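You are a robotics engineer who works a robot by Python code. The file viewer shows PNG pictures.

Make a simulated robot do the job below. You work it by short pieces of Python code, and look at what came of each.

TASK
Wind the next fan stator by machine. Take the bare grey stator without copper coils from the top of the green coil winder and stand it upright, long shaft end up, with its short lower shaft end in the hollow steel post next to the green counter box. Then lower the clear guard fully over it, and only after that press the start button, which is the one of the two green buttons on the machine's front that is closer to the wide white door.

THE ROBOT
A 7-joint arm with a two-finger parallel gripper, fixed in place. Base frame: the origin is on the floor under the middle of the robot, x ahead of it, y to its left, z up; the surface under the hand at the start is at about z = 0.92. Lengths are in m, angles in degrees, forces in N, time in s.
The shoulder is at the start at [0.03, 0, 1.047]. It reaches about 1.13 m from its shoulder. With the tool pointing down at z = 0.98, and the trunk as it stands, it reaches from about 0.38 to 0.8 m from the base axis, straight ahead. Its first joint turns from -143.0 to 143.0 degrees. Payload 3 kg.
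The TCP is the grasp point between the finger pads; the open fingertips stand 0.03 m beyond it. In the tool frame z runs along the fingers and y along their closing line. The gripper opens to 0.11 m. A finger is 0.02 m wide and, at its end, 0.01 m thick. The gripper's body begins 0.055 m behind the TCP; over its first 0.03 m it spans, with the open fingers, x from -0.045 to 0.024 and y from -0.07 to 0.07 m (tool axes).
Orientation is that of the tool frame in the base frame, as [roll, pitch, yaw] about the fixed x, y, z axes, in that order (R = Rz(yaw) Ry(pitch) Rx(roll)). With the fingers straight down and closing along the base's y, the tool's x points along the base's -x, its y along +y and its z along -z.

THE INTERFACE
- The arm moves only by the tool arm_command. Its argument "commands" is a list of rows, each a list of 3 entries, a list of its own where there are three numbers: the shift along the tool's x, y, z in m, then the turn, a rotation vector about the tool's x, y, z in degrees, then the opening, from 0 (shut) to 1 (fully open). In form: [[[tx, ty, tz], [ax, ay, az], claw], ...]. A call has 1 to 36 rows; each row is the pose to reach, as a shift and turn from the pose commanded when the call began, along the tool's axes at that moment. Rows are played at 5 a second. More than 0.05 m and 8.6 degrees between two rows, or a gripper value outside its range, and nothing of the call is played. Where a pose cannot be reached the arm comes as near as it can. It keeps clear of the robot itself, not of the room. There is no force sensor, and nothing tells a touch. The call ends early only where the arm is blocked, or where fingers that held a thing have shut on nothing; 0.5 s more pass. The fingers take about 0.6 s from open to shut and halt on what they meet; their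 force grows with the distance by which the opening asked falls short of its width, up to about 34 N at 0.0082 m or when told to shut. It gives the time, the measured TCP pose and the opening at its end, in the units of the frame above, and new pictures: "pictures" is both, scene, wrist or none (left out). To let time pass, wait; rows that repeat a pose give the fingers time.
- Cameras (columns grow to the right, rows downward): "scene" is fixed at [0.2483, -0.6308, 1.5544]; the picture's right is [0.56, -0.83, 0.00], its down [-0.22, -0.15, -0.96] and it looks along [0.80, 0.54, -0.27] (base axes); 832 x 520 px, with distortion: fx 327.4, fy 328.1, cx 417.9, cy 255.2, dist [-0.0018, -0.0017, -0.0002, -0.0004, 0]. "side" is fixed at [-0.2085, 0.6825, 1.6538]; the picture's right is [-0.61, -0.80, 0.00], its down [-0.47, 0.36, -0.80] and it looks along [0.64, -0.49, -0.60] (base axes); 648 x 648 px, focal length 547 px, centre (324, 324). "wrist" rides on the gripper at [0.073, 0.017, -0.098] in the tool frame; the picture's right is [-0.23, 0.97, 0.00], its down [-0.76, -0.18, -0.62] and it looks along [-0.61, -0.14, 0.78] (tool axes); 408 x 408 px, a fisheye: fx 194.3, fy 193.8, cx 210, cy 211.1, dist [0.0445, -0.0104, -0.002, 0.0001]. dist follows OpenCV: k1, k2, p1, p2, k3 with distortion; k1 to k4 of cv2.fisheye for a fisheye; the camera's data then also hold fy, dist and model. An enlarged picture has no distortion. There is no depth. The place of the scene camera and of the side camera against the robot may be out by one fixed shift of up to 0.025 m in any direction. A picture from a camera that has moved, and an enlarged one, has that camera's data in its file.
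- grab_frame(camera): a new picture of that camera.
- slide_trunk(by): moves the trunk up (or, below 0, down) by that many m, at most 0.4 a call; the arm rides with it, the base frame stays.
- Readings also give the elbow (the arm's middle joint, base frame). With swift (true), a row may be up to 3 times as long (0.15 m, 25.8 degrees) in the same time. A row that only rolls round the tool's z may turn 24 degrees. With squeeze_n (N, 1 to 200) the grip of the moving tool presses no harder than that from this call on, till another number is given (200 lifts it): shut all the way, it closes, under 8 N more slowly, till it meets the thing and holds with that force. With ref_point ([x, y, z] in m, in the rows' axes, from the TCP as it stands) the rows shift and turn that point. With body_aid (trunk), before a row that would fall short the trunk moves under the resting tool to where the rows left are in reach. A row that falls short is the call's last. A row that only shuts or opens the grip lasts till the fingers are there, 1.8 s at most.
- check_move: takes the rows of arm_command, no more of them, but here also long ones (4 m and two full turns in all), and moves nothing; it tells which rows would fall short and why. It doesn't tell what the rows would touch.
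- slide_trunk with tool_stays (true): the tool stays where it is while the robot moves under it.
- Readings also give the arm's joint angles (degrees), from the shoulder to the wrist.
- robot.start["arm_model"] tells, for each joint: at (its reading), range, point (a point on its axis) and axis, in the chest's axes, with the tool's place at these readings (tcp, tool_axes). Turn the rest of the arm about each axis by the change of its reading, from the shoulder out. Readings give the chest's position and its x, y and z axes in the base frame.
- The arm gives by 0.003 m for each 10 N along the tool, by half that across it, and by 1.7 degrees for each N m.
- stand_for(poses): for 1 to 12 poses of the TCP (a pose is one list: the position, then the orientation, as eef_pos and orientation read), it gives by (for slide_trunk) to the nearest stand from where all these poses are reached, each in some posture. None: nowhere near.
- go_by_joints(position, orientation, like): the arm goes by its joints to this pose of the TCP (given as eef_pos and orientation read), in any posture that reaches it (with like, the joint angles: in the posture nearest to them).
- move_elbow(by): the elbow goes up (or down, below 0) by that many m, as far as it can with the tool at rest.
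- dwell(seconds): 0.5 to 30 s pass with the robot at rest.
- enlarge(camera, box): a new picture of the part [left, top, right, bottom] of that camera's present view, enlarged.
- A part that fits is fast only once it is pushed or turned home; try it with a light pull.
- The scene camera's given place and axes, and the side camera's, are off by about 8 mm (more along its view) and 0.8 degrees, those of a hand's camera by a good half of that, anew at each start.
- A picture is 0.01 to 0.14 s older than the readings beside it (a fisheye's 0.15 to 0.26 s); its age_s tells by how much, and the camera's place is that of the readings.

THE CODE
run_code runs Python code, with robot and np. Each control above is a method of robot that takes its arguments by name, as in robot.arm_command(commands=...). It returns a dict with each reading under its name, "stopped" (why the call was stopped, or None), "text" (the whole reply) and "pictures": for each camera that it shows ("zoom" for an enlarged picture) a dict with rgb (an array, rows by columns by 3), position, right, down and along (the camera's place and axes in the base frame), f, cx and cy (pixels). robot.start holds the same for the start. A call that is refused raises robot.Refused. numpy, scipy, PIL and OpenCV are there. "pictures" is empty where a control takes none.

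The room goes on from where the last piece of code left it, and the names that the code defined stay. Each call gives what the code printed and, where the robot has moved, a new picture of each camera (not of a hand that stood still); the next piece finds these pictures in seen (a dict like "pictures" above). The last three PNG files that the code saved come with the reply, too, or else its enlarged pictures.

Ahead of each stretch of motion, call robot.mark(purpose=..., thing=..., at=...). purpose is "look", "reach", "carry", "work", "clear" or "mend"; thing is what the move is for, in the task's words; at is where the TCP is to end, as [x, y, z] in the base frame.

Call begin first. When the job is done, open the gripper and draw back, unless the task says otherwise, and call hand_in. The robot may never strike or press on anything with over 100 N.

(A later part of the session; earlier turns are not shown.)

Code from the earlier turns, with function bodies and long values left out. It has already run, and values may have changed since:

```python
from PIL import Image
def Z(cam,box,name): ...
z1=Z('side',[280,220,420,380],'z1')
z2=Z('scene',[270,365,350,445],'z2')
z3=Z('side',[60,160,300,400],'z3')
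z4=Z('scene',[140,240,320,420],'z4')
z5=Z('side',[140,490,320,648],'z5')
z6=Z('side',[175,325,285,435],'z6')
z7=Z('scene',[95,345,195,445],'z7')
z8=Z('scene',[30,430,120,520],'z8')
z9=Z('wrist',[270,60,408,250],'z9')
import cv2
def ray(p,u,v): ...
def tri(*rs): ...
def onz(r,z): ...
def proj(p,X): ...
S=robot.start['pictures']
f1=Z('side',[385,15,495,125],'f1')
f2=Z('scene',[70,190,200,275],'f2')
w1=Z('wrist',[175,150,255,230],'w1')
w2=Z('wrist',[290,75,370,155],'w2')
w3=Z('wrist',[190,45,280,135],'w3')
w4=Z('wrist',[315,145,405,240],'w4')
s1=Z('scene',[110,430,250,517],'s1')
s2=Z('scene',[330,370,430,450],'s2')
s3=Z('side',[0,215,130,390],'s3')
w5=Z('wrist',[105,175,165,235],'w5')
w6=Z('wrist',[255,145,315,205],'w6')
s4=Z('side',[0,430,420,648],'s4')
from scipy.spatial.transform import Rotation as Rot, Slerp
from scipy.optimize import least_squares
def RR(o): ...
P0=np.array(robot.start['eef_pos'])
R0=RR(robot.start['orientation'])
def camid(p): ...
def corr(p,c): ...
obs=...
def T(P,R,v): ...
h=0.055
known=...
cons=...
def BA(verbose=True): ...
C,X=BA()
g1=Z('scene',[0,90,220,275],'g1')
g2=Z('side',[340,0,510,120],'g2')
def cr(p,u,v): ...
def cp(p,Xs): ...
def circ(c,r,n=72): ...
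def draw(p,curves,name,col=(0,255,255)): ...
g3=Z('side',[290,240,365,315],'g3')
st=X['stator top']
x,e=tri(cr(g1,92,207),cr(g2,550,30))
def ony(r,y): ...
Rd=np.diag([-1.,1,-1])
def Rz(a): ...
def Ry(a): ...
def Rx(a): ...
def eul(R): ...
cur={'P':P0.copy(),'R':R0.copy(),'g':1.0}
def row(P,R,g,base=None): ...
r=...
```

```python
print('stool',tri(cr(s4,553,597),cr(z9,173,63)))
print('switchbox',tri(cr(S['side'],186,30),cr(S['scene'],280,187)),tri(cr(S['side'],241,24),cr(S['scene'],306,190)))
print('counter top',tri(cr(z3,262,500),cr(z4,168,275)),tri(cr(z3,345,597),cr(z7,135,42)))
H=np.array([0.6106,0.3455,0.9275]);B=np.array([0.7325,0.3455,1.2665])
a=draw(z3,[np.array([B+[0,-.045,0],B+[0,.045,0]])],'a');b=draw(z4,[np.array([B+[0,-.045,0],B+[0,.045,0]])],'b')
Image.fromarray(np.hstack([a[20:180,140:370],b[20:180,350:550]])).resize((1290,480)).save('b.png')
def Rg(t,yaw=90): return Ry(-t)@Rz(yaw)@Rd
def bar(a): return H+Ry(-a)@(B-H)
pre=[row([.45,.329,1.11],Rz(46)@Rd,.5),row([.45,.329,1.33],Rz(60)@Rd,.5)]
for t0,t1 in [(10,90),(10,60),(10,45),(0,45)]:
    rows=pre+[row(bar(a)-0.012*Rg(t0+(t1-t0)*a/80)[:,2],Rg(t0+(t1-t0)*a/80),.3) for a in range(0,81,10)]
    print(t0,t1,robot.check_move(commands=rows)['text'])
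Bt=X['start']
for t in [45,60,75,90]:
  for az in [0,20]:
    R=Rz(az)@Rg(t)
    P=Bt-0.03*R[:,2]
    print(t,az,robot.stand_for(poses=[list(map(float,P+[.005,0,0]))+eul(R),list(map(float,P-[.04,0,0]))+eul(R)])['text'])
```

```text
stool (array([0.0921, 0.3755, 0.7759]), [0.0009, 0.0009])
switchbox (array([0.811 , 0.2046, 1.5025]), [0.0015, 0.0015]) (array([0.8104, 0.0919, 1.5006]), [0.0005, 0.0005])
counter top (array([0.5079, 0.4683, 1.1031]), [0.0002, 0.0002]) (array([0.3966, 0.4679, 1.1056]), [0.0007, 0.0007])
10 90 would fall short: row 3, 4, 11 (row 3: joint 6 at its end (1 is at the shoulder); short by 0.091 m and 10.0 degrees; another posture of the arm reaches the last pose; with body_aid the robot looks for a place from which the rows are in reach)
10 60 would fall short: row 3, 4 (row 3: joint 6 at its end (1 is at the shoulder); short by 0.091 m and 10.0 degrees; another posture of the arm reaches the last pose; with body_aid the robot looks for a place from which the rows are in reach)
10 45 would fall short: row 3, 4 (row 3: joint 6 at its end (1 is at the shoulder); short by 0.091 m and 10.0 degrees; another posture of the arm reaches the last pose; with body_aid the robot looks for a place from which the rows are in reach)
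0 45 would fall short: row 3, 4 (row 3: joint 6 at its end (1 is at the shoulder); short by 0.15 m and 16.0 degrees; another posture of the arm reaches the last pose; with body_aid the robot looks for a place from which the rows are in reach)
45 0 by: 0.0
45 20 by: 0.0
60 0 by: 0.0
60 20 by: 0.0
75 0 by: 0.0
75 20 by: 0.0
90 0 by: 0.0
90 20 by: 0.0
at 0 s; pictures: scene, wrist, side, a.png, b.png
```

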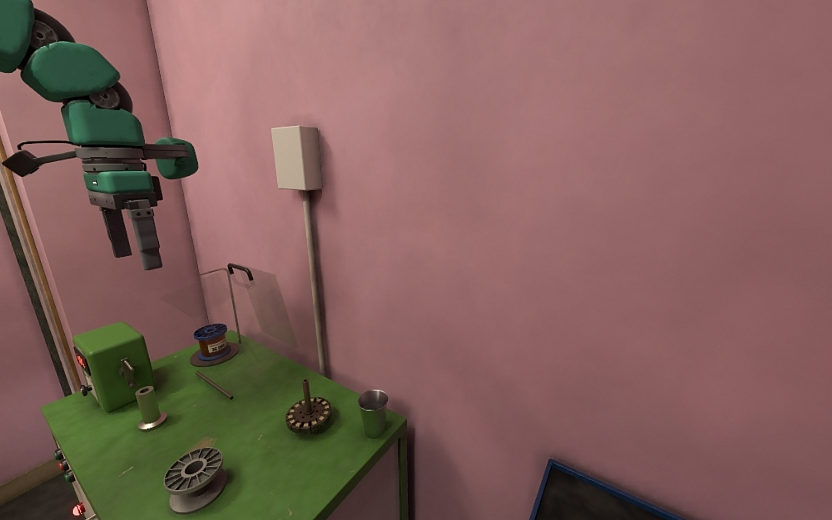

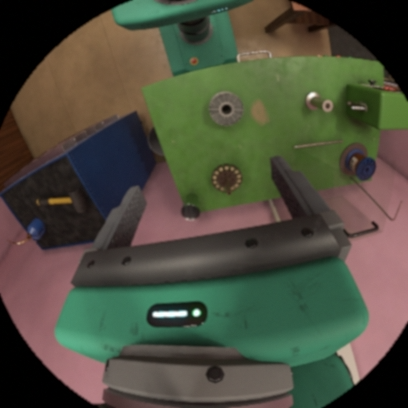

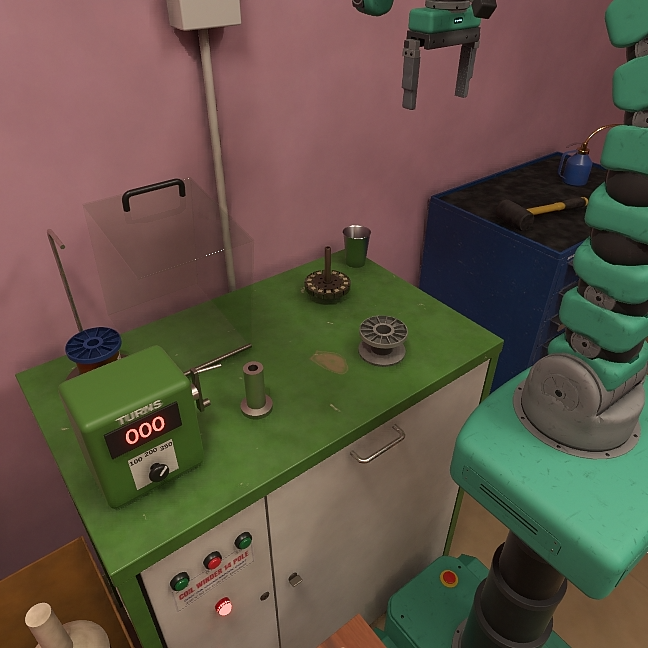

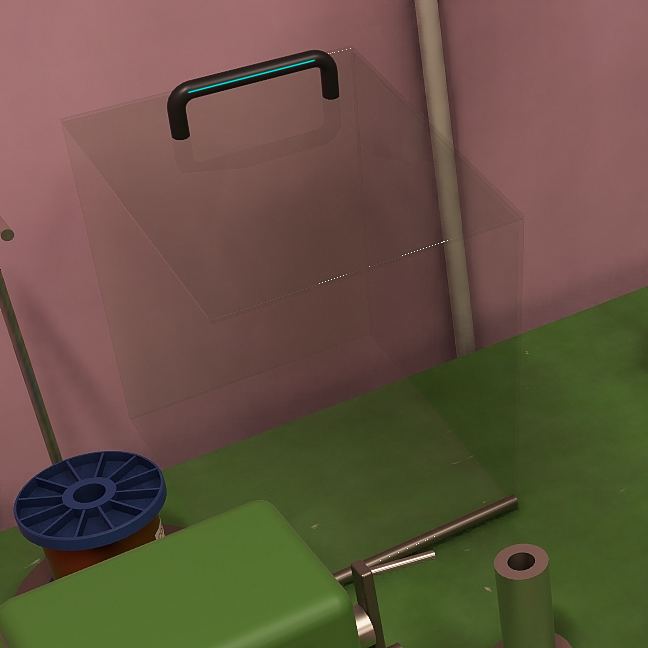

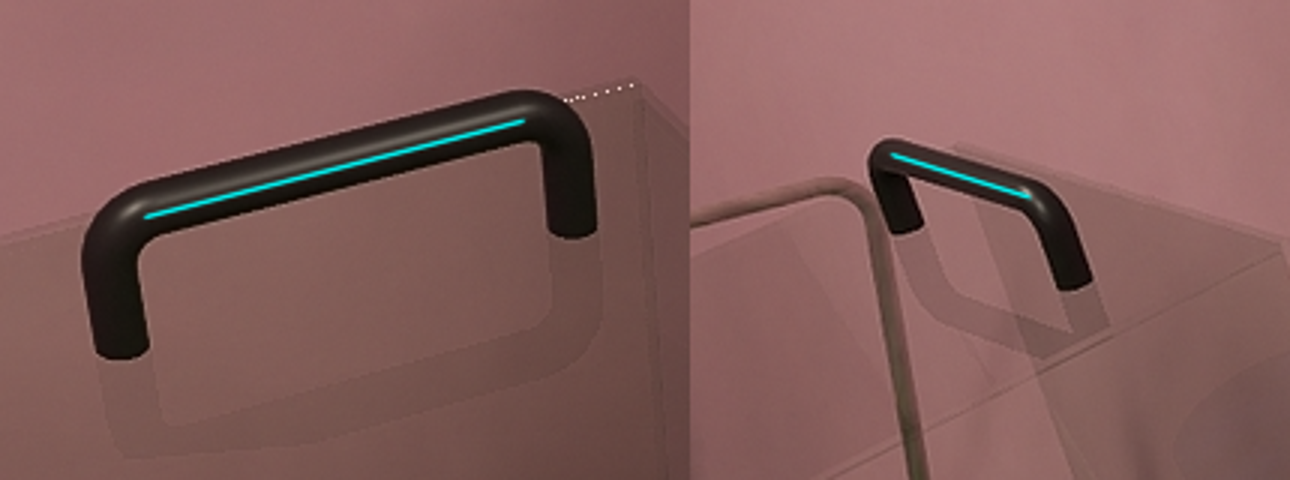

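```python
B=np.array([0.7325,0.3455,1.2685])
for t0,t1 in [(25,65),(30,65),(35,65)]:
    rows=pre+[row(bar(a)-0.018*Rg(t0+(t1-t0)*a/80)[:,2],Rg(t0+(t1-t0)*a/80),.3) for a in range(0,81,10)]
    print(t0,t1,robot.check_move(commands=rows)['text'])
from scipy.interpolate import BSpline
def path(ctrl,R1,g1,v=0.04,w=7.0,rspan=(0,1),gspan=(0,1),nmin=3):
    """smooth path from the present pose by B-spline control points; eased at both ends"""
    c=np.array([cur['P']]+[np.array(p,float) for p in ctrl]);k=min(2,len(c)-1)
    t=np.r_[[0]*k,np.linspace(0,1,len(c)-k+1),[1]*k]
    u=np.linspace(0,1,600);Pp=BSpline(t,c,k)(u)
    s=np.r_[0,np.cumsum(np.linalg.norm(np.diff(Pp,axis=0),axis=1))];sn=s/s[-1]
    rv=Rot.from_matrix(cur['R'].T@R1).as_rotvec()
    fr=np.clip((sn-rspan[0])/(rspan[1]-rspan[0]),0,1);fg=np.clip((sn-gspan[0])/(gspan[1]-gspan[0]),0,1)
    cost=np.r_[0,np.cumsum(np.maximum(np.diff(s)/v,np.diff(fr)*np.degrees(np.linalg.norm(rv))/w))]
    n=max(nmin,int(np.ceil(cost[-1]+2.0)))
    sp=np.array([min(1,(i+1)/3,(n-i)/3) for i in range(n)]);q=np.cumsum(sp)/sp.sum()*cost[-1]
    out=[]
    for x in q:
        P=np.array([np.interp(x,cost,Pp[:,j]) for j in range(3)])
        out.append((P,cur['R']@Rot.from_rotvec(rv*np.interp(x,cost,fr)).as_matrix(),cur['g']+(g1-cur['g'])*np.interp(x,cost,fg)))
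    return out
def check(ps): 
    t=robot.check_move(commands=[row(*p) for p in ps])['text'];print(len(ps),t);return t.startswith('every')
def play(ps,**kw):
    global last
    r=robot.arm_command(commands=[row(*p) for p in ps],**kw);last=r
    print(r['text'])
    if r['stopped']:
        cur.update(P=np.array(r['eef_pos']),R=RR(r['orientation']))
    else:
        cur.update(P=np.array(ps[-1][0]),R=ps[-1][1],g=ps[-1][2])
    print('err',np.array(r['eef_pos'])-ps[-1][0],Rot.from_matrix(RR(r['orientation'])@ps[-1][1].T).as_rotvec(degrees=True))
    return r
Rs=Rz(10)@Rd
ps=path([[st[0],st[1],1.25],[st[0],st[1],1.10]],Rs,0.45,rspan=(0,.8),gspan=(0.1,.7))
if check(ps):
    robot.mark(purpose='reach',thing='bare grey stator',at=[float(st[0]),float(st[1]),1.025])
    play(ps)
```

```text
25 65 every row is in reach
30 65 every row is in reach
35 65 every row is in reach
14 every row is in reach
t: 3.9
eef_pos: [0.6759, -0.0141, 1.1022]
orientation: [180.0, 0.1, -170.2]
grip_width: 0.0486
joint angles: [-1.1, 16.4, 1.8, 14.1, -2.4, 24.7, -11.0]
elbow: [0.4585, -0.0139, 1.4482]
joints allow a turn about the tool's z of: [180.0, -160.0]
trunk travel left (down, up): [-0.425, 0.065]
chest position: [0.0004, 0.001, 1.1305]
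chest axes: [[1.0, 0.0, -0.0006], [0.0, 1.0, 0.0], [0.0006, 0.0, 1.0]]
err [ 0.001  -0.0016  0.0022] [ 0.0172 -0.0985 -0.2   ]
at 4 s; pictures: scene, wrist, side
```

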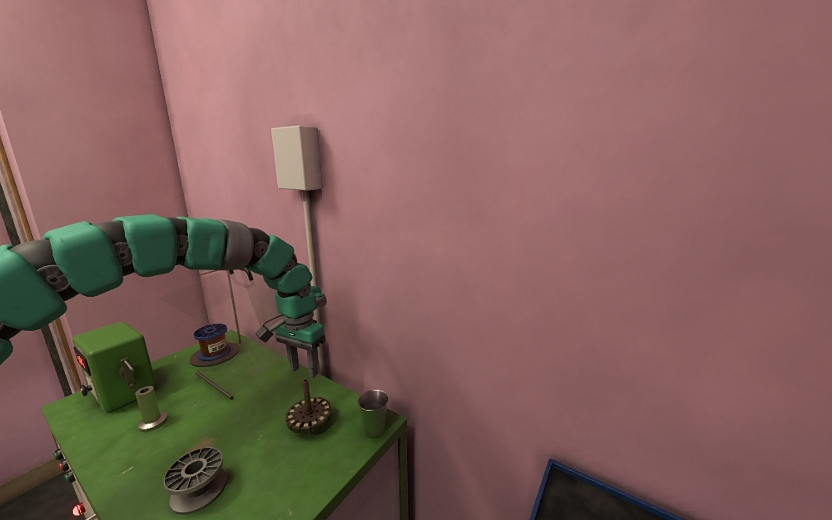

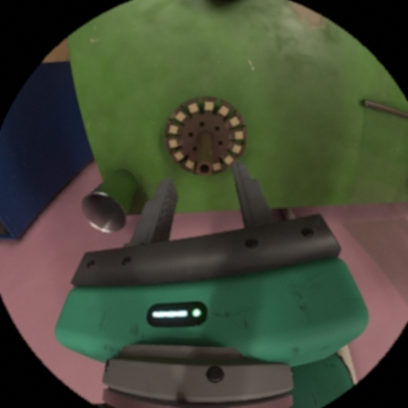

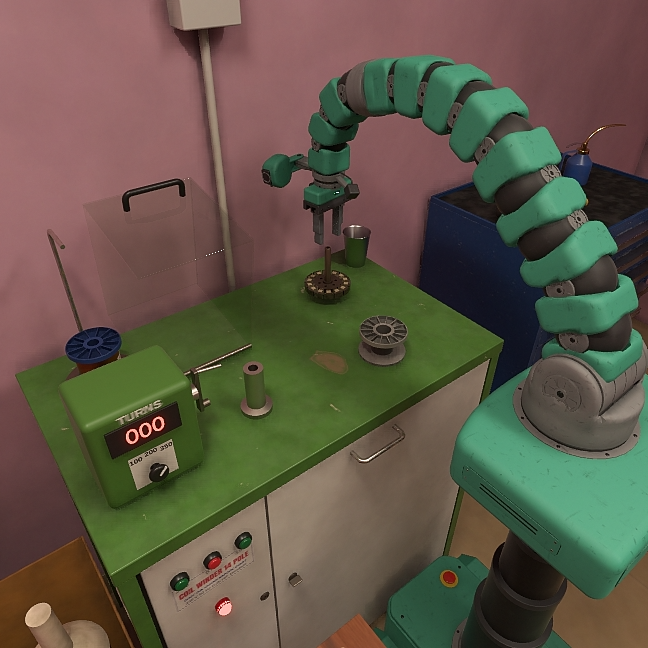

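```python
def Z(cam,box,name):
    global lz
    lz=robot.enlarge(camera=cam,box=box)
    p=lz['pictures']['zoom']
    Image.fromarray(p['rgb']).save(name+'.png')
    return p
h1=Z('side',[295,195,365,265],'h1')
h2=Z('scene',[265,345,345,395],'h2')
h3=Z('wrist',[150,90,270,210],'h3')
print(lz['text'])
P1=np.array(last['eef_pos']);R1=RR(last['orientation']);hh=last['grip_width']/2
for p,n in [(h1,'h1'),(h2,'h2'),(h3,'h3')]:
    print(n,[ (sx,sy,cp(p,T(P1,R1,[sx*.01,sy*hh,.03])).round(1)) for sx in (1,-1) for sy in (1,-1)],cp(p,st))
```

```text
2.90 times; it has an f, cx and cy of its own
h1 [(1, 1, array([269.1, 452.5])), (1, -1, array([401.9, 383.9])), (-1, 1, array([209.4, 425.7])), (-1, -1, array([342.4, 358.4]))] [303.5341 485.7681]
h2 [(1, 1, array([309. , 287.5])), (1, -1, array([469.8, 339.1])), (-1, 1, array([370., 241.])), (-1, -1, array([528.6, 290.4]))] [419.3975 367.7023]
h3 [(1, 1, array([270.2, 286.8])), (1, -1, array([ 93.8, 324. ])), (-1, 1, array([280.9, 350.1])), (-1, -1, array([117., 382.]))] [194.7492 297.079 ]
at 4 s; pictures: h1.png, h2.png, h3.png
```

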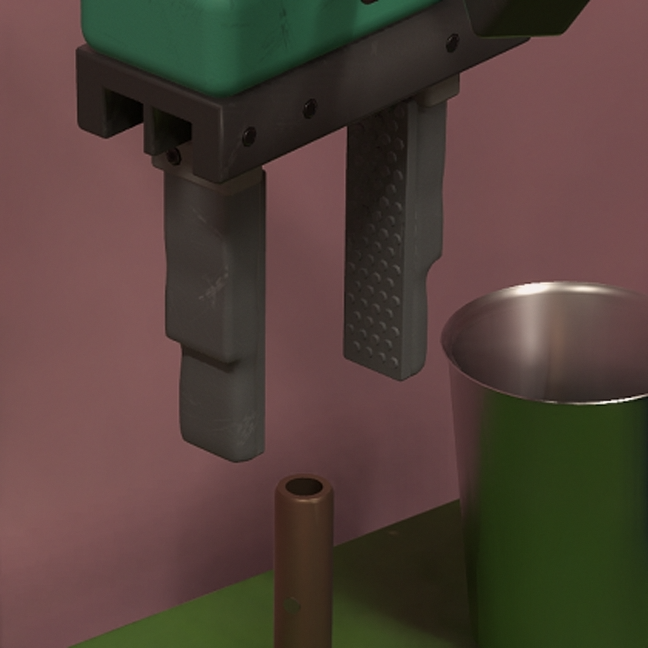

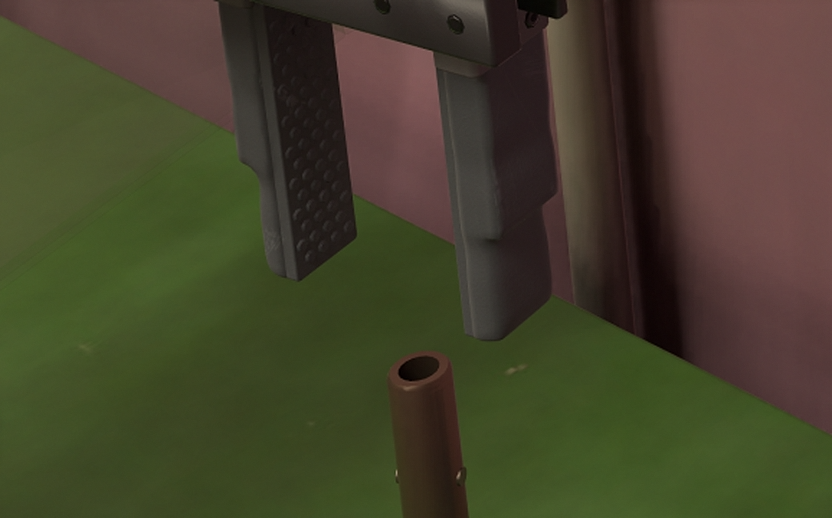

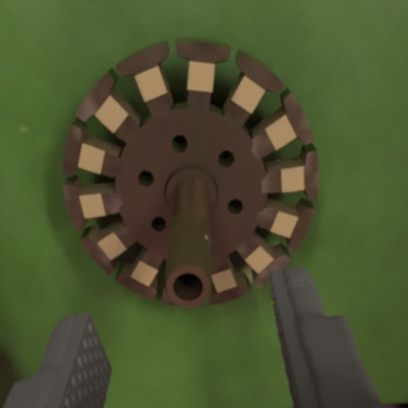

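```python
def fitT(ob,R,P,hh):
    def f(x): return np.concatenate([cp(p,T(x[:3],R,[sx*.0097,sy*x[3],.03]))-np.array(uv) for p,sx,sy,uv in ob])
    s=least_squares(f,np.r_[P,hh],x_scale=.001);return s.x,s.fun.round(1)
print(fitT([(h1,1,-1,(403,380)),(h1,-1,-1,(344,356)),(h1,1,1,(264,454)),(h2,1,1,(299,280)),(h2,-1,1,(356,236)),(h2,1,-1,(464,334))],cur['R'],P1,hh))
print(cur['P'],tri(cr(h1,304,486),cr(h2,419,368)))
print({a:b for a,b in h3.items() if a!='rgb'}, R1.T@(h3['position']-P1), R0.T@(S['wrist']['position']-P0))
```

```text
(array([ 0.6747, -0.0126,  1.1037,  0.0253]), array([-1.1,  0.4, -0.1, -0.2,  0. , -2. , -1.8,  1.2,  0.4,  0.2,  0.9,  0.4]))
[ 0.6749 -0.0125  1.1   ] (array([ 0.6748, -0.0125,  1.0505]), [0.0, 0.0])
{'position': array([ 0.5984, -0.009 ,  1.1994]), 'right': array([0.0559, 0.9984, 0.0019]), 'down': array([ 0.7801, -0.0448,  0.624 ]), 'along': array([ 0.6231, -0.0334, -0.7813]), 'f': 562.5, 'cx': 203.8, 'cy': 411.1, 'age_s': 0.204} [ 0.0753  0.0182 -0.0973] [ 0.0719  0.0189 -0.0992]
at 4 s; pictures: none, as the robot has not moved
```

```python
G=np.array([0.675,-0.0125,1.021])
ps=path([G],Rs,0.3,v=0.025,gspan=(0.3,1))
ps+=[(G,Rs,0.3),(G,Rs,0.0)]
robot.mark(purpose='reach',thing='bare grey stator',at=G.tolist())
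play(ps)
i1=Z('side',[285,225,370,310],'i1')
i2=Z('scene',[255,365,360,440],'i2')
i3=Z('wrist',[130,90,290,250],'i3')
```

```text
t: 5.8
eef_pos: [0.6757, -0.0121, 1.0224]
orientation: [-179.7, 0.0, -170.0]
grip_width: 0.0141
joint angles: [-1.0, 18.1, 1.7, 15.6, -2.4, 21.1, -10.4]
elbow: [0.4826, -0.0106, 1.4014]
joints allow a turn about the tool's z of: [180.0, -160.0]
trunk travel left (down, up): [-0.425, 0.065]
chest position: [0.0005, 0.001, 1.1304]
chest axes: [[1.0, 0.0, -0.0007], [0.0, 1.0, 0.0], [0.0007, 0.0, 1.0]]
err [0.0007 0.0004 0.0014] [-0.2954 -0.0521 -0.    ]
at 6 s; pictures: scene, wrist, side, i1.png, i2.png, i3.png
```

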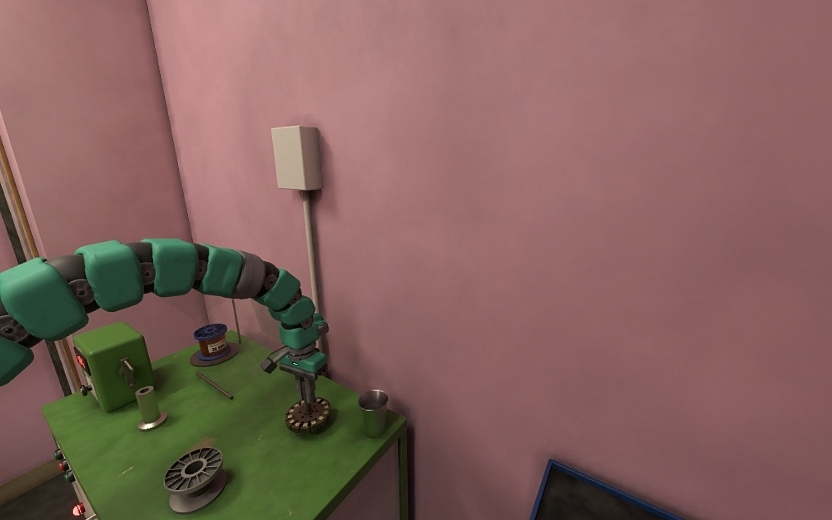

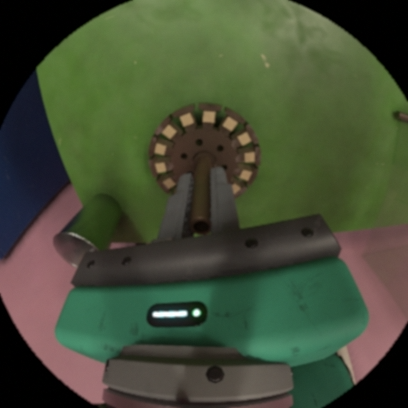

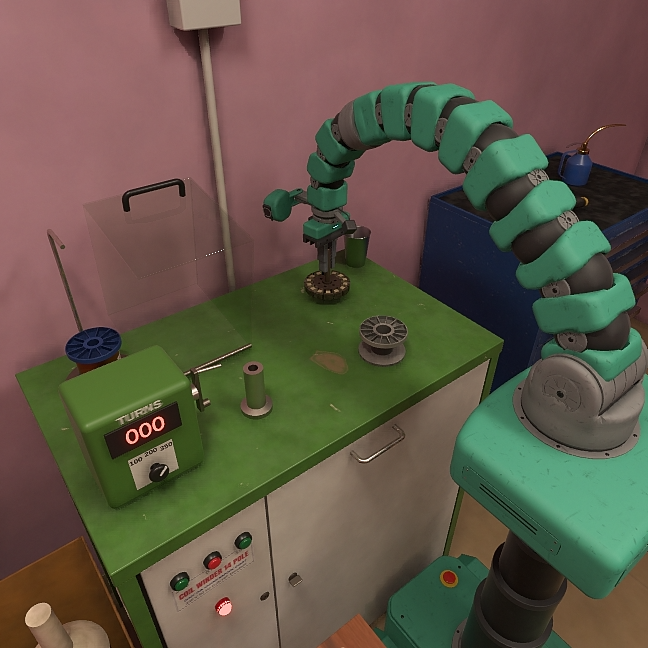

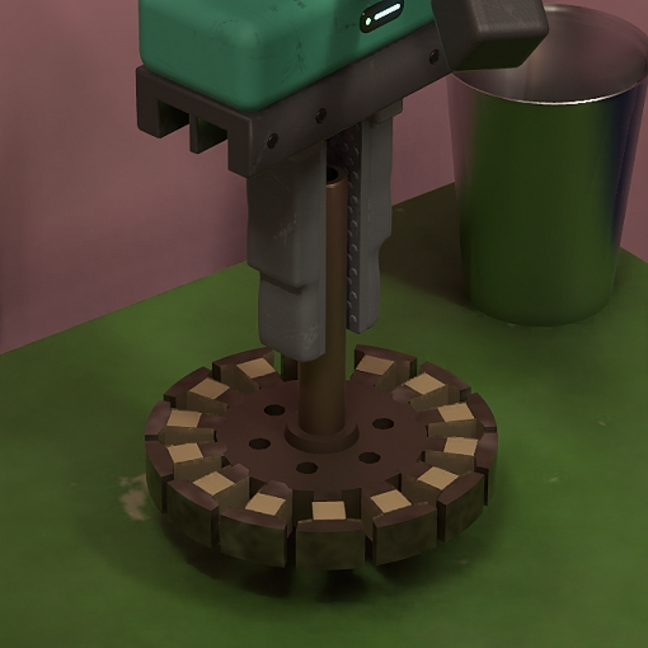

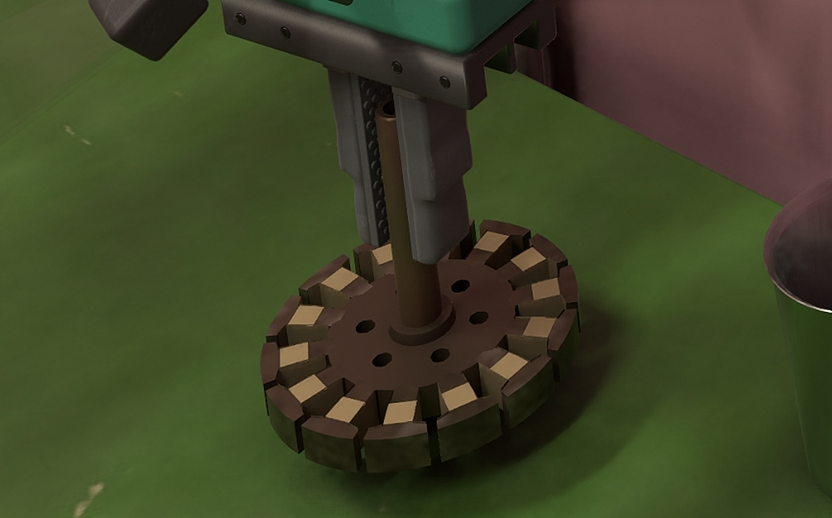

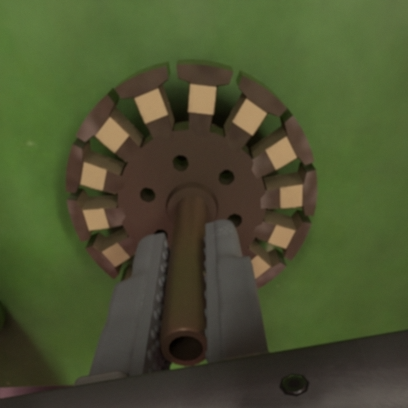

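```python
j1=Z('side',[250,160,360,270],'j1')
j2=Z('scene',[250,290,360,380],'j2')
from scipy import ndimage as ndi
def patches(p,amin=150):
    im=cv2.GaussianBlur(p['rgb'],(0,0),1).astype(int);r,g,b=im[...,0],im[...,1],im[...,2]
    m=(r>105)&(g>78)&(r-b>45)&(r-g>15)&(r-g<50)&(g-b>22)
    L,n=ndi.label(ndi.binary_opening(m,iterations=2));out=[]
    for i in range(1,n+1):
        yy,xx=np.nonzero(L==i)
        if amin<len(xx)<3000: out.append((xx.mean(),yy.mean(),len(xx)))
    return np.array(out)
def ring(c,tilt,ph,r):
    a=ph+np.arange(14)*2*np.pi/14
    return c+np.c_[r*np.cos(a),r*np.sin(a),0*a]@Rot.from_rotvec([tilt[0],tilt[1],0]).as_matrix().T
def fitring(pics,c0):
    D=[patches(p) for p in pics];D=[d[d[:,2]>0.62*np.median(d[:,2])] for d in D]
    def f(x):
        o=[]
        for p,d in zip(pics,D):
            uv=cp(p,ring(x[:3],x[3:5],x[5],x[6]));e=d[:,None,:2]-uv[None];i=np.argmin((e**2).sum(2),1);o+=list(e[np.arange(len(d)),i].ravel())
        return np.array(o)
    s=min([least_squares(f,np.r_[c0,0,0,ph,.042],loss='soft_l1',x_scale=[.001]*3+[.02]*3+[.001]) for ph in np.linspace(0,.45,6)],key=lambda s:s.cost)
    print('centre',s.x[:3],'tilt',np.degrees(s.x[3:5]),'ph',np.degrees(s.x[5]),'r',s.x[6],'n',[len(d) for d in D],'med',np.median(abs(s.fun)))
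    return s.x
x0=fitring([g3,z2],[.675,-.0125,.958]);x1=fitring([i1,i2],[.675,-.0125,.958])
Pn=np.array(last['eef_pos'])
t=np.linspace(0,2*np.pi,50)
cb=T(Pn,Rs,[-.095,.062,-.115])
def sph(p,c,r):
    d=c-p['position'];d/=np.linalg.norm(d);a=np.cross(d,[0,0,1]);a/=np.linalg.norm(a);b=np.cross(d,a);return c+r*(np.outer(np.cos(t),a)+np.outer(np.sin(t),b))
draw(j1,[sph(j1,cb,.045)],'j1');draw(j2,[sph(j2,cb,.045)],'j2');
```

```text
centre [ 0.675  -0.0123  0.9582] tilt [ 0.0557 -0.1175] ph 16.955596061726784 r 0.044387443929784824 n [13, 14] med 0.24955108248616398
centre [ 0.6745 -0.0108  0.9583] tilt [-0.1864 -0.1492] ph -9.131006249677945 r 0.04437245787711322 n [13, 12] med 0.18302889330851713
at 6 s; pictures: j1.png, j2.png
```

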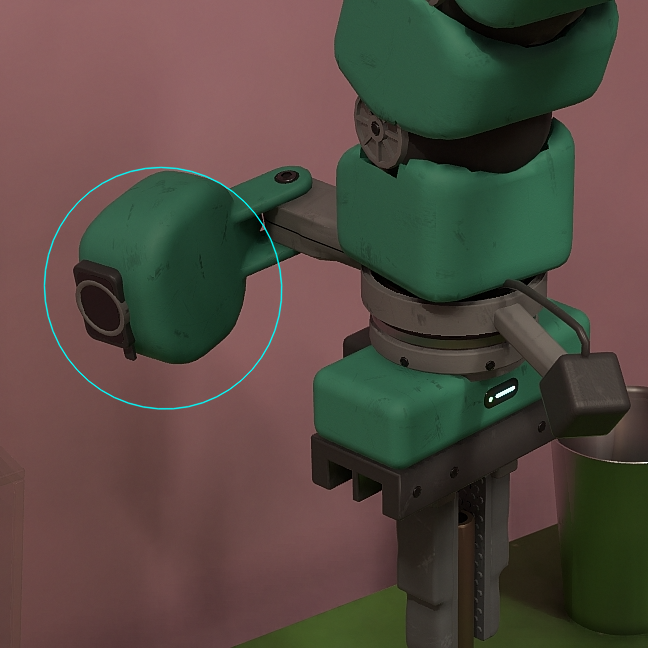

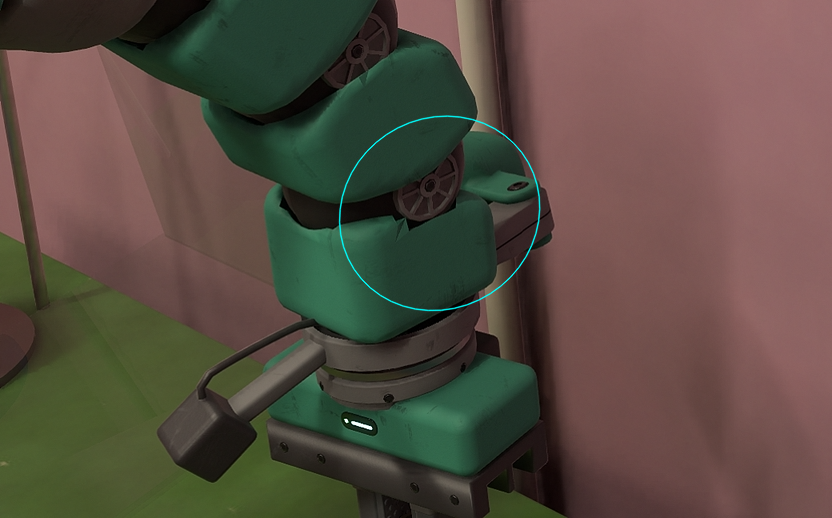

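```python
post=X['post top']
Rp=Rz(70)@Rd
tgt=np.array([post[0]+0.001,post[1]-0.002,1.135])
ps=path([G+[0,0,.13],[.56,.0,1.155],[.45,.10,1.155],[.45,.25,1.15],tgt],Rp,0.0,v=0.03,w=6,rspan=(0.12,.62))
# clearance of hand spheres to the raised guard
HS=[([-.095,.062,-.115],.045),([-.11,0,-.118],.025),([-.06,0,-.118],.02),([.085,.021,-.111],.022),([0,0,-.16],.055),([0,0,-.22],.065),([0,.05,-.075],.035),([0,-.05,-.075],.035),([-.02,0,-.075],.035)]
def dguard(x,a=0):
    l=Ry(79.1-a).T@(x-H)   # closed-guard frame
    lo=np.array([-.281,.243-H[1],-.005]);hi=np.array([0,.46-H[1],.238]);return np.linalg.norm(np.maximum(0,np.maximum(lo-l,l-hi)))
print([round(min(dguard(T(P,R,c))-r for c,r in HS+[([0,0,.07],.057)]),3) for P,R,g in ps])
# finer last steps
Pa=ps[-2][0];ps=ps[:-1]+[(Pa+(tgt-Pa)*.7,Rp,0),(tgt,Rp,0)]
if check(ps):
    robot.mark(purpose='carry',thing='bare grey stator',at=[float(post[0]),float(post[1]),1.10])
    play(ps)
    k1=Z('side',[200,300,300,400],'k1')
    k2=Z('scene',[85,335,195,425],'k2')
    k3=Z('wrist',[130,90,290,250],'k3')
    x2=fitring([k1,k2],[post[0],post[1],1.068])
```

```text
[np.float64(0.133), np.float64(0.133), np.float64(0.133), np.float64(0.127), np.float64(0.118), np.float64(0.113), np.float64(0.107), np.float64(0.097), np.float64(0.086), np.float64(0.074), np.float64(0.068), np.float64(0.072), np.float64(0.068), np.float64(0.067), np.float64(0.069), np.float64(0.065), np.float64(0.043), np.float64(0.028), np.float64(0.023), np.float64(0.021), np.float64(0.021), np.float64(0.02)]
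23 every row is in reach
t: 11.3
eef_pos: [0.4493, 0.3263, 1.1354]
orientation: [180.0, -0.2, -110.2]
grip_width: 0.0141
joint angles: [-35.6, 9.8, -2.4, 22.0, 4.6, 20.8, -34.0]
elbow: [0.2917, 0.2157, 1.5181]
joints allow a turn about the tool's z of: [220.0, -160.0]
trunk travel left (down, up): [-0.425, 0.065]
chest position: [0.0005, 0.0012, 1.1304]
chest axes: [[1.0, 0.0, -0.0008], [0.0, 1.0, -0.0002], [0.0008, 0.0002, 1.0]]
err [-0.0015 -0.0005  0.0004] [-0.1878  0.0687 -0.2   ]
centre [0.4498 0.3241 1.0702] tilt [-0.2112 -0.0173] ph -1.0010210662386712 r 0.04440974468410124 n [11, 11] med 0.24371491968756231
at 11 s; pictures: scene, wrist, side, k1.png, k2.png, k3.png
```

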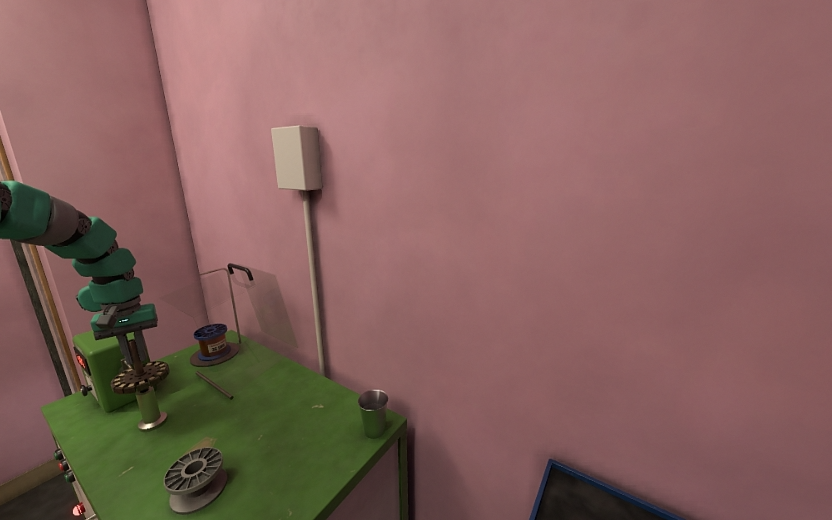

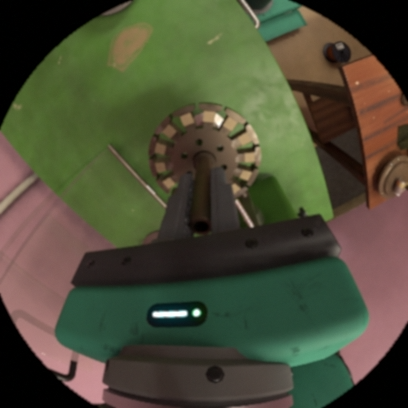

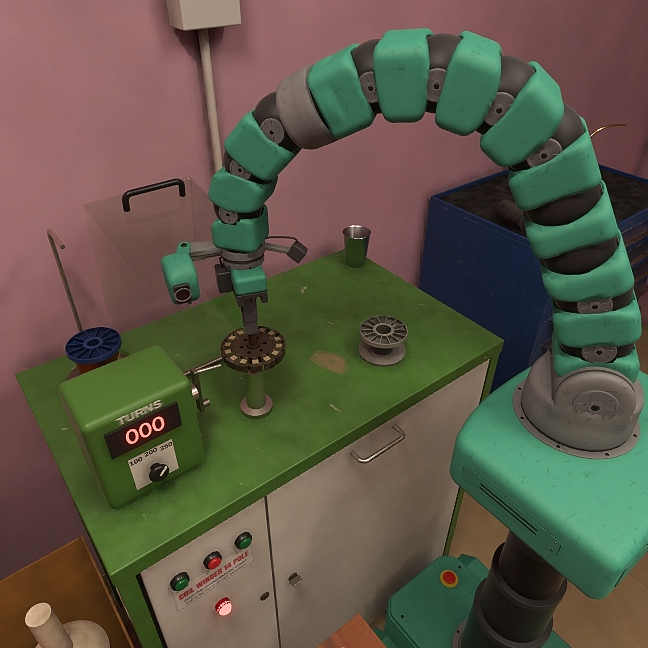

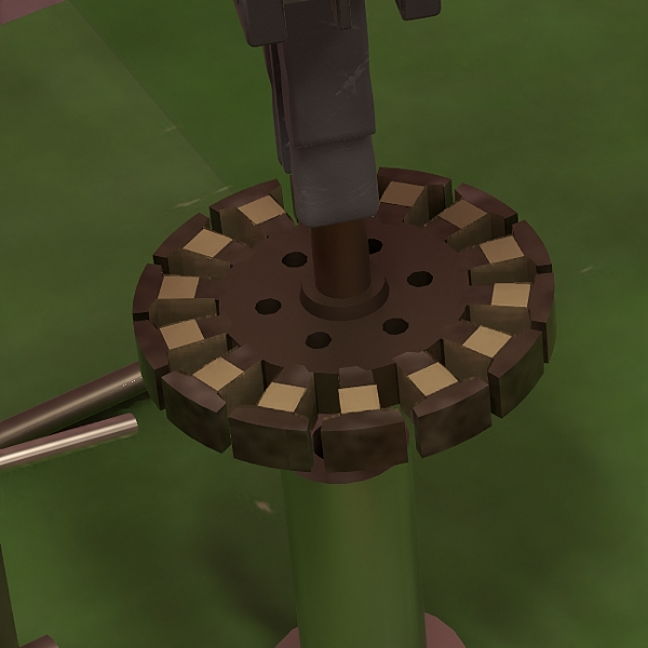

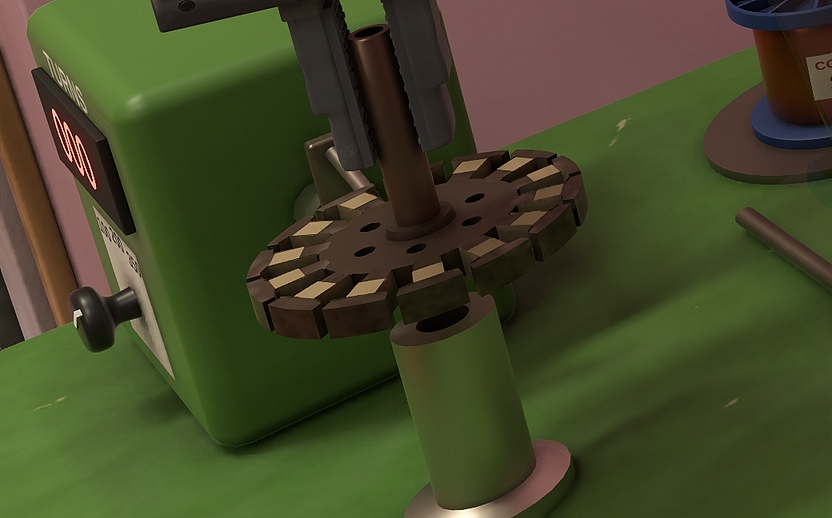

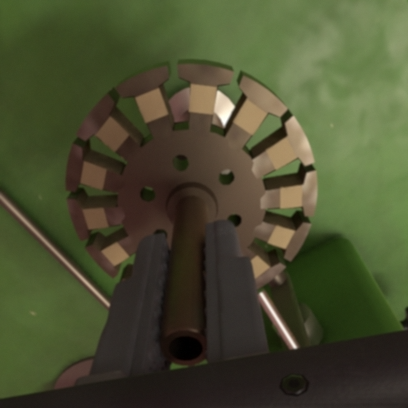

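```python
print(tri(cr(z6,459.5,252.5),cr(z7,414,235)))
p0=cur['P'].copy()
ps=[(p0+[0,.003,-.003],Rp,0),(p0+[0,.0048,-.006],Rp,0),(p0+[0,.0048,-.008],Rp,0)]
play(ps)
k1=Z('side',[200,300,300,400],'k1')
k2=Z('scene',[85,335,195,425],'k2')
x2=fitring([k1,k2],[post[0],post[1],1.062])
```

```text
(array([0.4499, 0.3288, 1.0202]), [0.0, 0.0])
t: 12.8
eef_pos: [0.4511, 0.3321, 1.1289]
orientation: [-179.9, -0.2, -110.2]
grip_width: 0.0141
joint angles: [-35.9, 10.1, -2.5, 22.1, 4.8, 20.5, -33.7]
elbow: [0.2969, 0.2187, 1.5104]
joints allow a turn about the tool's z of: [220.0, -160.0]
trunk travel left (down, up): [-0.425, 0.065]
chest position: [0.0005, 0.0012, 1.1304]
chest axes: [[1.0, 0.0, -0.0008], [0.0, 1.0, -0.0002], [0.0008, 0.0002, 1.0]]
err [0.0003 0.0005 0.0019] [-0.2222 -0.0252 -0.1998]
centre [0.4499 0.3287 1.062 ] tilt [-0.2183 -0.0079] ph -1.0077953692786052 r 0.0444433661912114 n [11, 11] med 0.21300228948780386
at 13 s; pictures: scene, wrist, side, k1.png, k2.png
```

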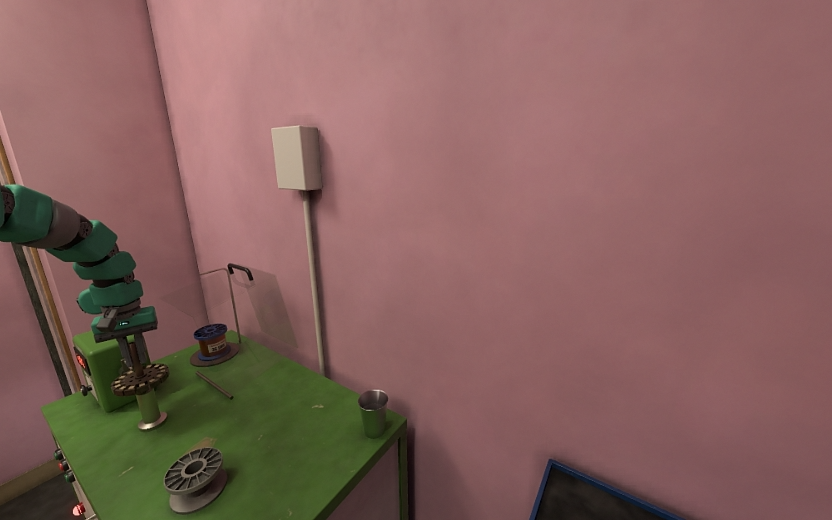

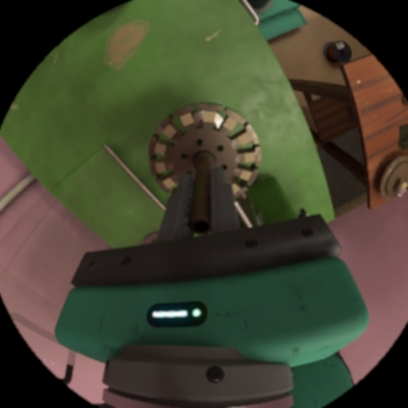

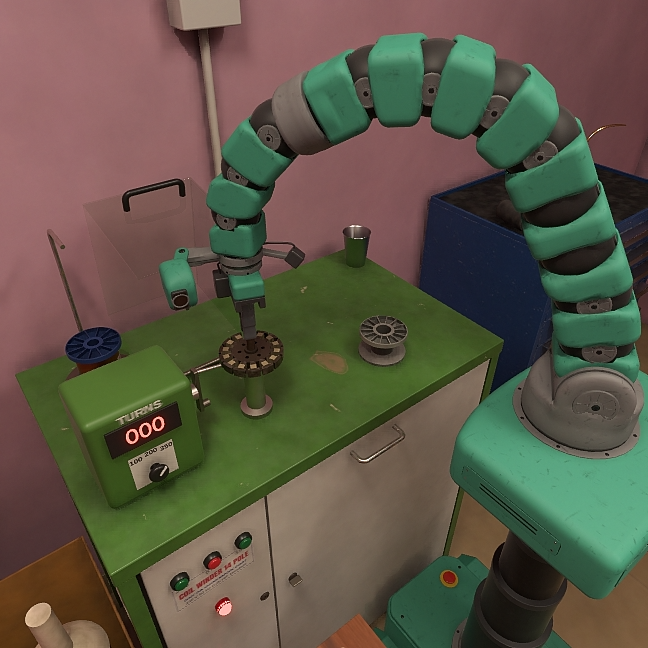

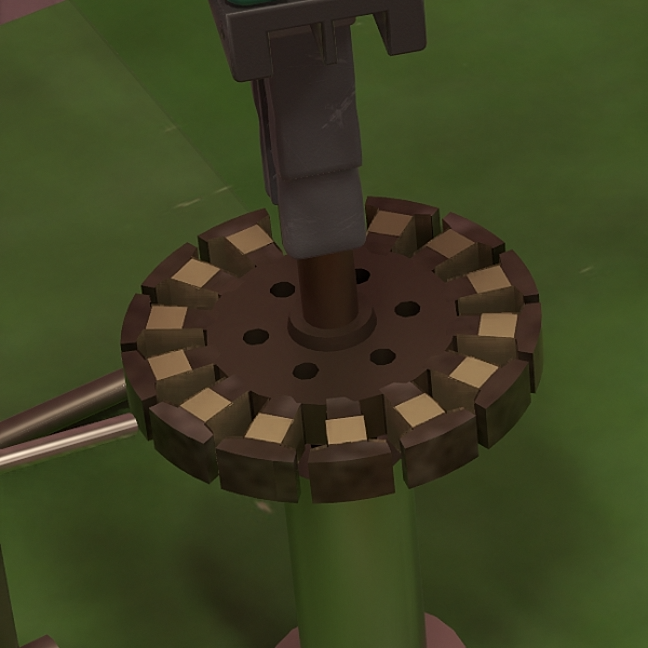

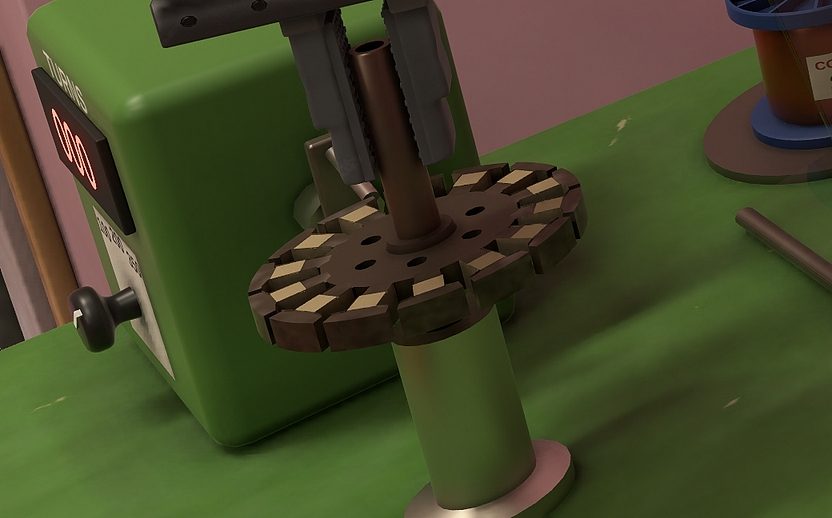

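```python
p0=cur['P'].copy()
ps=[(p0+[0,0,-d],Rp,0) for d in (.003,.007,.012,.017,.022,.026,.0285,.030)]
play(ps)
k1=Z('side',[200,310,300,410],'k1')
k2=Z('scene',[85,345,195,435],'k2')
k3=Z('wrist',[130,90,290,250],'k3')
x3=fitring([k1,k2],[post[0],post[1],1.036])
```

```text
t: 14.6
eef_pos: [0.4516, 0.3324, 1.0995]
orientation: [180.0, -0.2, -110.2]
grip_width: 0.0141
joint angles: [-36.0, 10.8, -2.5, 22.7, 4.8, 19.1, -33.8]
elbow: [0.3003, 0.2247, 1.4945]
joints allow a turn about the tool's z of: [220.0, -160.0]
trunk travel left (down, up): [-0.425, 0.065]
chest position: [0.0002, 0.001, 1.1305]
chest axes: [[1.0, 0.0, -0.0005], [0.0, 1.0, 0.0], [0.0005, 0.0, 1.0]]
err [0.0008 0.0008 0.0025] [-0.1878  0.0687 -0.2   ]
centre [0.4502 0.3287 1.0347] tilt [-0.0719  0.063 ] ph 24.74299745793307 r 0.044445242794030865 n [11, 12] med 0.2792404695871653
at 15 s; pictures: scene, wrist, side, k1.png, k2.png, k3.png
```

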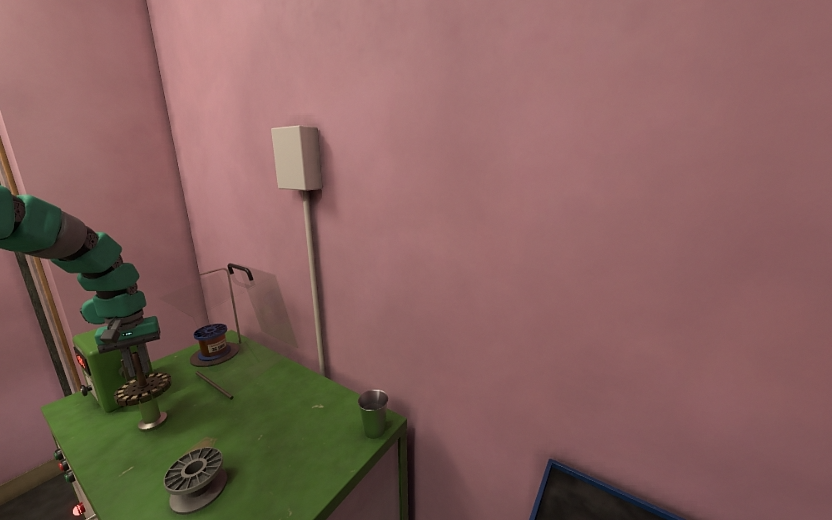

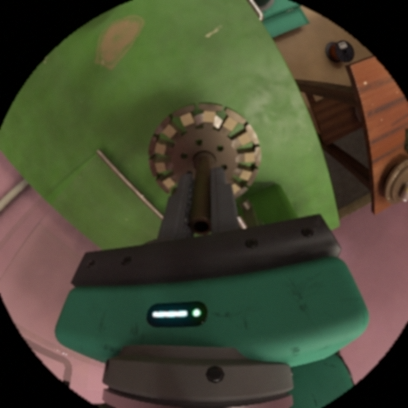

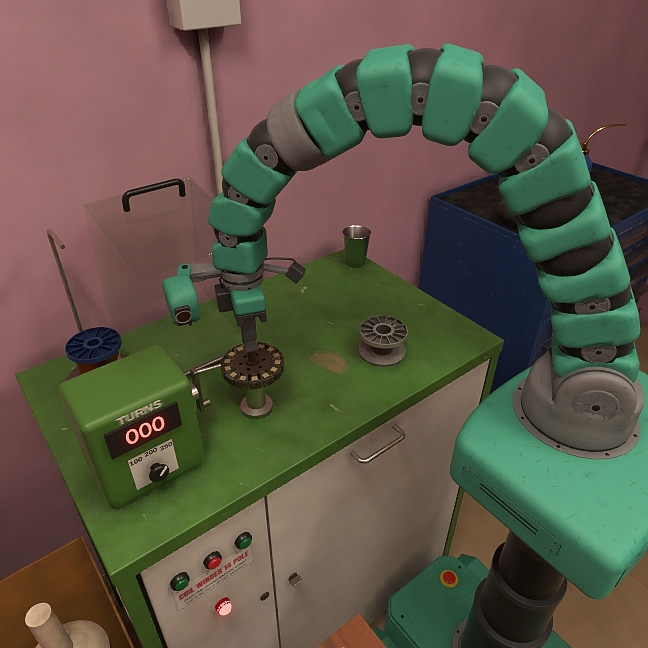

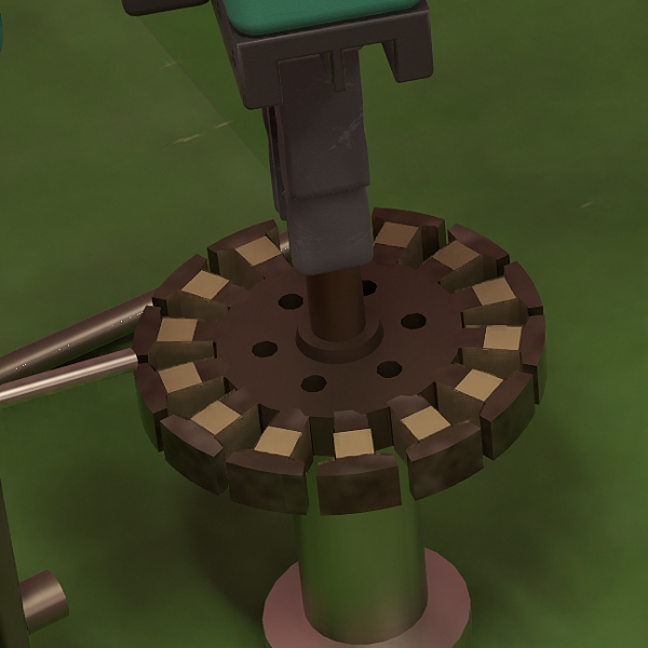

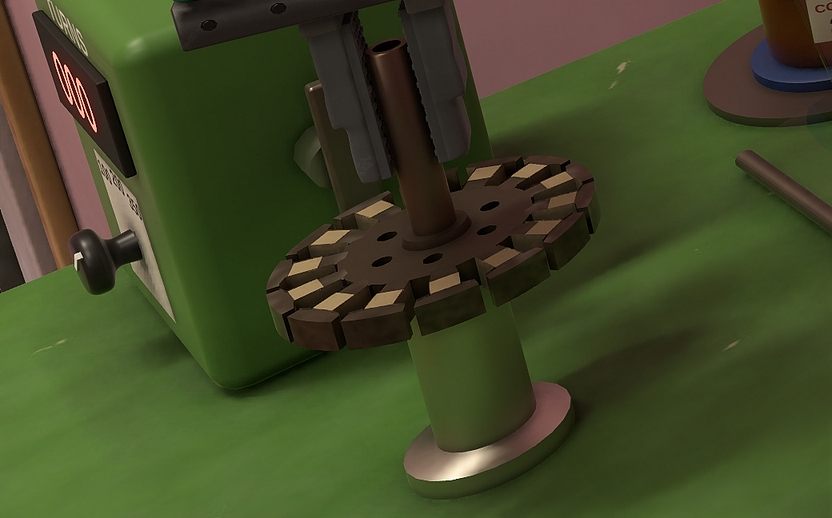

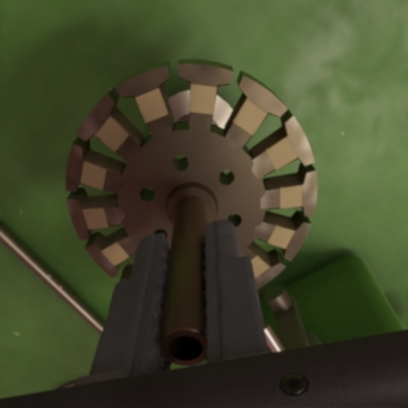

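```python
p0=cur['P'].copy()
up=np.array([p0[0]-.003,p0[1],1.20])
ps1=[(p0,Rp,0.38)]
save=dict(cur);cur['g']=0.38
ps1+=[(p0+(up-p0)*f,Rp,.38) for f in (.1,.3,.6,.85,1)]
cur['P']=up
Rh=Rg(30)
Gh=B-0.016*Rh[:,2];preh=Gh-0.04*Rh[:,2]
ps2=path([[.445,.335,1.33],preh-0.08*Rh[:,2],preh],Rh,0.38,v=0.04,rspan=(0.1,.8))
FS=[([0,s*.027,z],.014) for s in (1,-1) for z in (.022,0,-.025)]
print([float(round(min(dguard(T(P,R,c))-r for c,r in HS+FS),3)) for P,R,g in ps1+ps2])
cur.update(save)
if check(ps1+ps2):
    robot.mark(purpose='clear',thing='bare grey stator',at=up.tolist())
    r=play(ps1)
    if not r['stopped']:
        robot.mark(purpose='reach',thing='clear guard',at=Gh.tolist())
        play(ps2)
    k1=Z('side',[200,310,300,410],'k1')
    k2=Z('scene',[85,345,195,435],'k2')
    x3=fitring([k1,k2],[post[0],post[1],1.036])
    m1=Z('side',[100,120,210,230],'m1')
    m2=Z('scene',[185,225,285,295],'m2')
    m3=Z('wrist',[130,90,290,250],'m3')
```

```text
[0.025, 0.023, 0.021, 0.03, 0.046, 0.058, 0.066, 0.065, 0.071, 0.086, 0.104, 0.112, 0.112, 0.108, 0.095, 0.073, 0.052, 0.04]
18 every row is in reach
t: 16.5
eef_pos: [0.4508, 0.3301, 1.2013]
orientation: [-180.0, -0.3, -110.1]
grip_width: 0.042
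joint angles: [-35.4, 8.8, -2.5, 19.8, 4.5, 24.8, -33.4]
elbow: [0.2743, 0.2056, 1.5476]
joints allow a turn about the tool's z of: [220.0, -150.0]
trunk travel left (down, up): [-0.425, 0.065]
chest position: [0.0002, 0.001, 1.1304]
chest axes: [[1.0, 0.0, -0.0005], [0.0, 1.0, 0.0], [0.0005, 0.0, 1.0]]
err [ 0.003  -0.0015  0.0013] [-0.2818  0.1029 -0.1   ]
t: 19.4
eef_pos: [0.7058, 0.3449, 1.3194]
orientation: [-150.1, -0.3, -90.1]
grip_width: 0.042
joint angles: [-24.5, 16.9, -5.1, 5.1, -10.1, 27.8, -57.0]
elbow: [0.3803, 0.2233, 1.4969]
joints allow a turn about the tool's z of: [240.0, -120.0]
trunk travel left (down, up): [-0.425, 0.065]
chest position: [0.0003, 0.001, 1.1305]
chest axes: [[1.0, 0.0, -0.0005], [0.0, 1.0, 0.0], [0.0005, 0.0, 1.0]]
err [ 0.0013 -0.0006  0.0024] [-0.2999  0.1003 -0.1003]
centre [0.4504 0.3289 1.0348] tilt [-0.5436 -0.201 ] ph 24.434518854088992 r 0.044340000492966145 n [13, 15] med 0.6743269778879579
at 19 s; pictures: scene, wrist, side, m1.png, m2.png, m3.png
```

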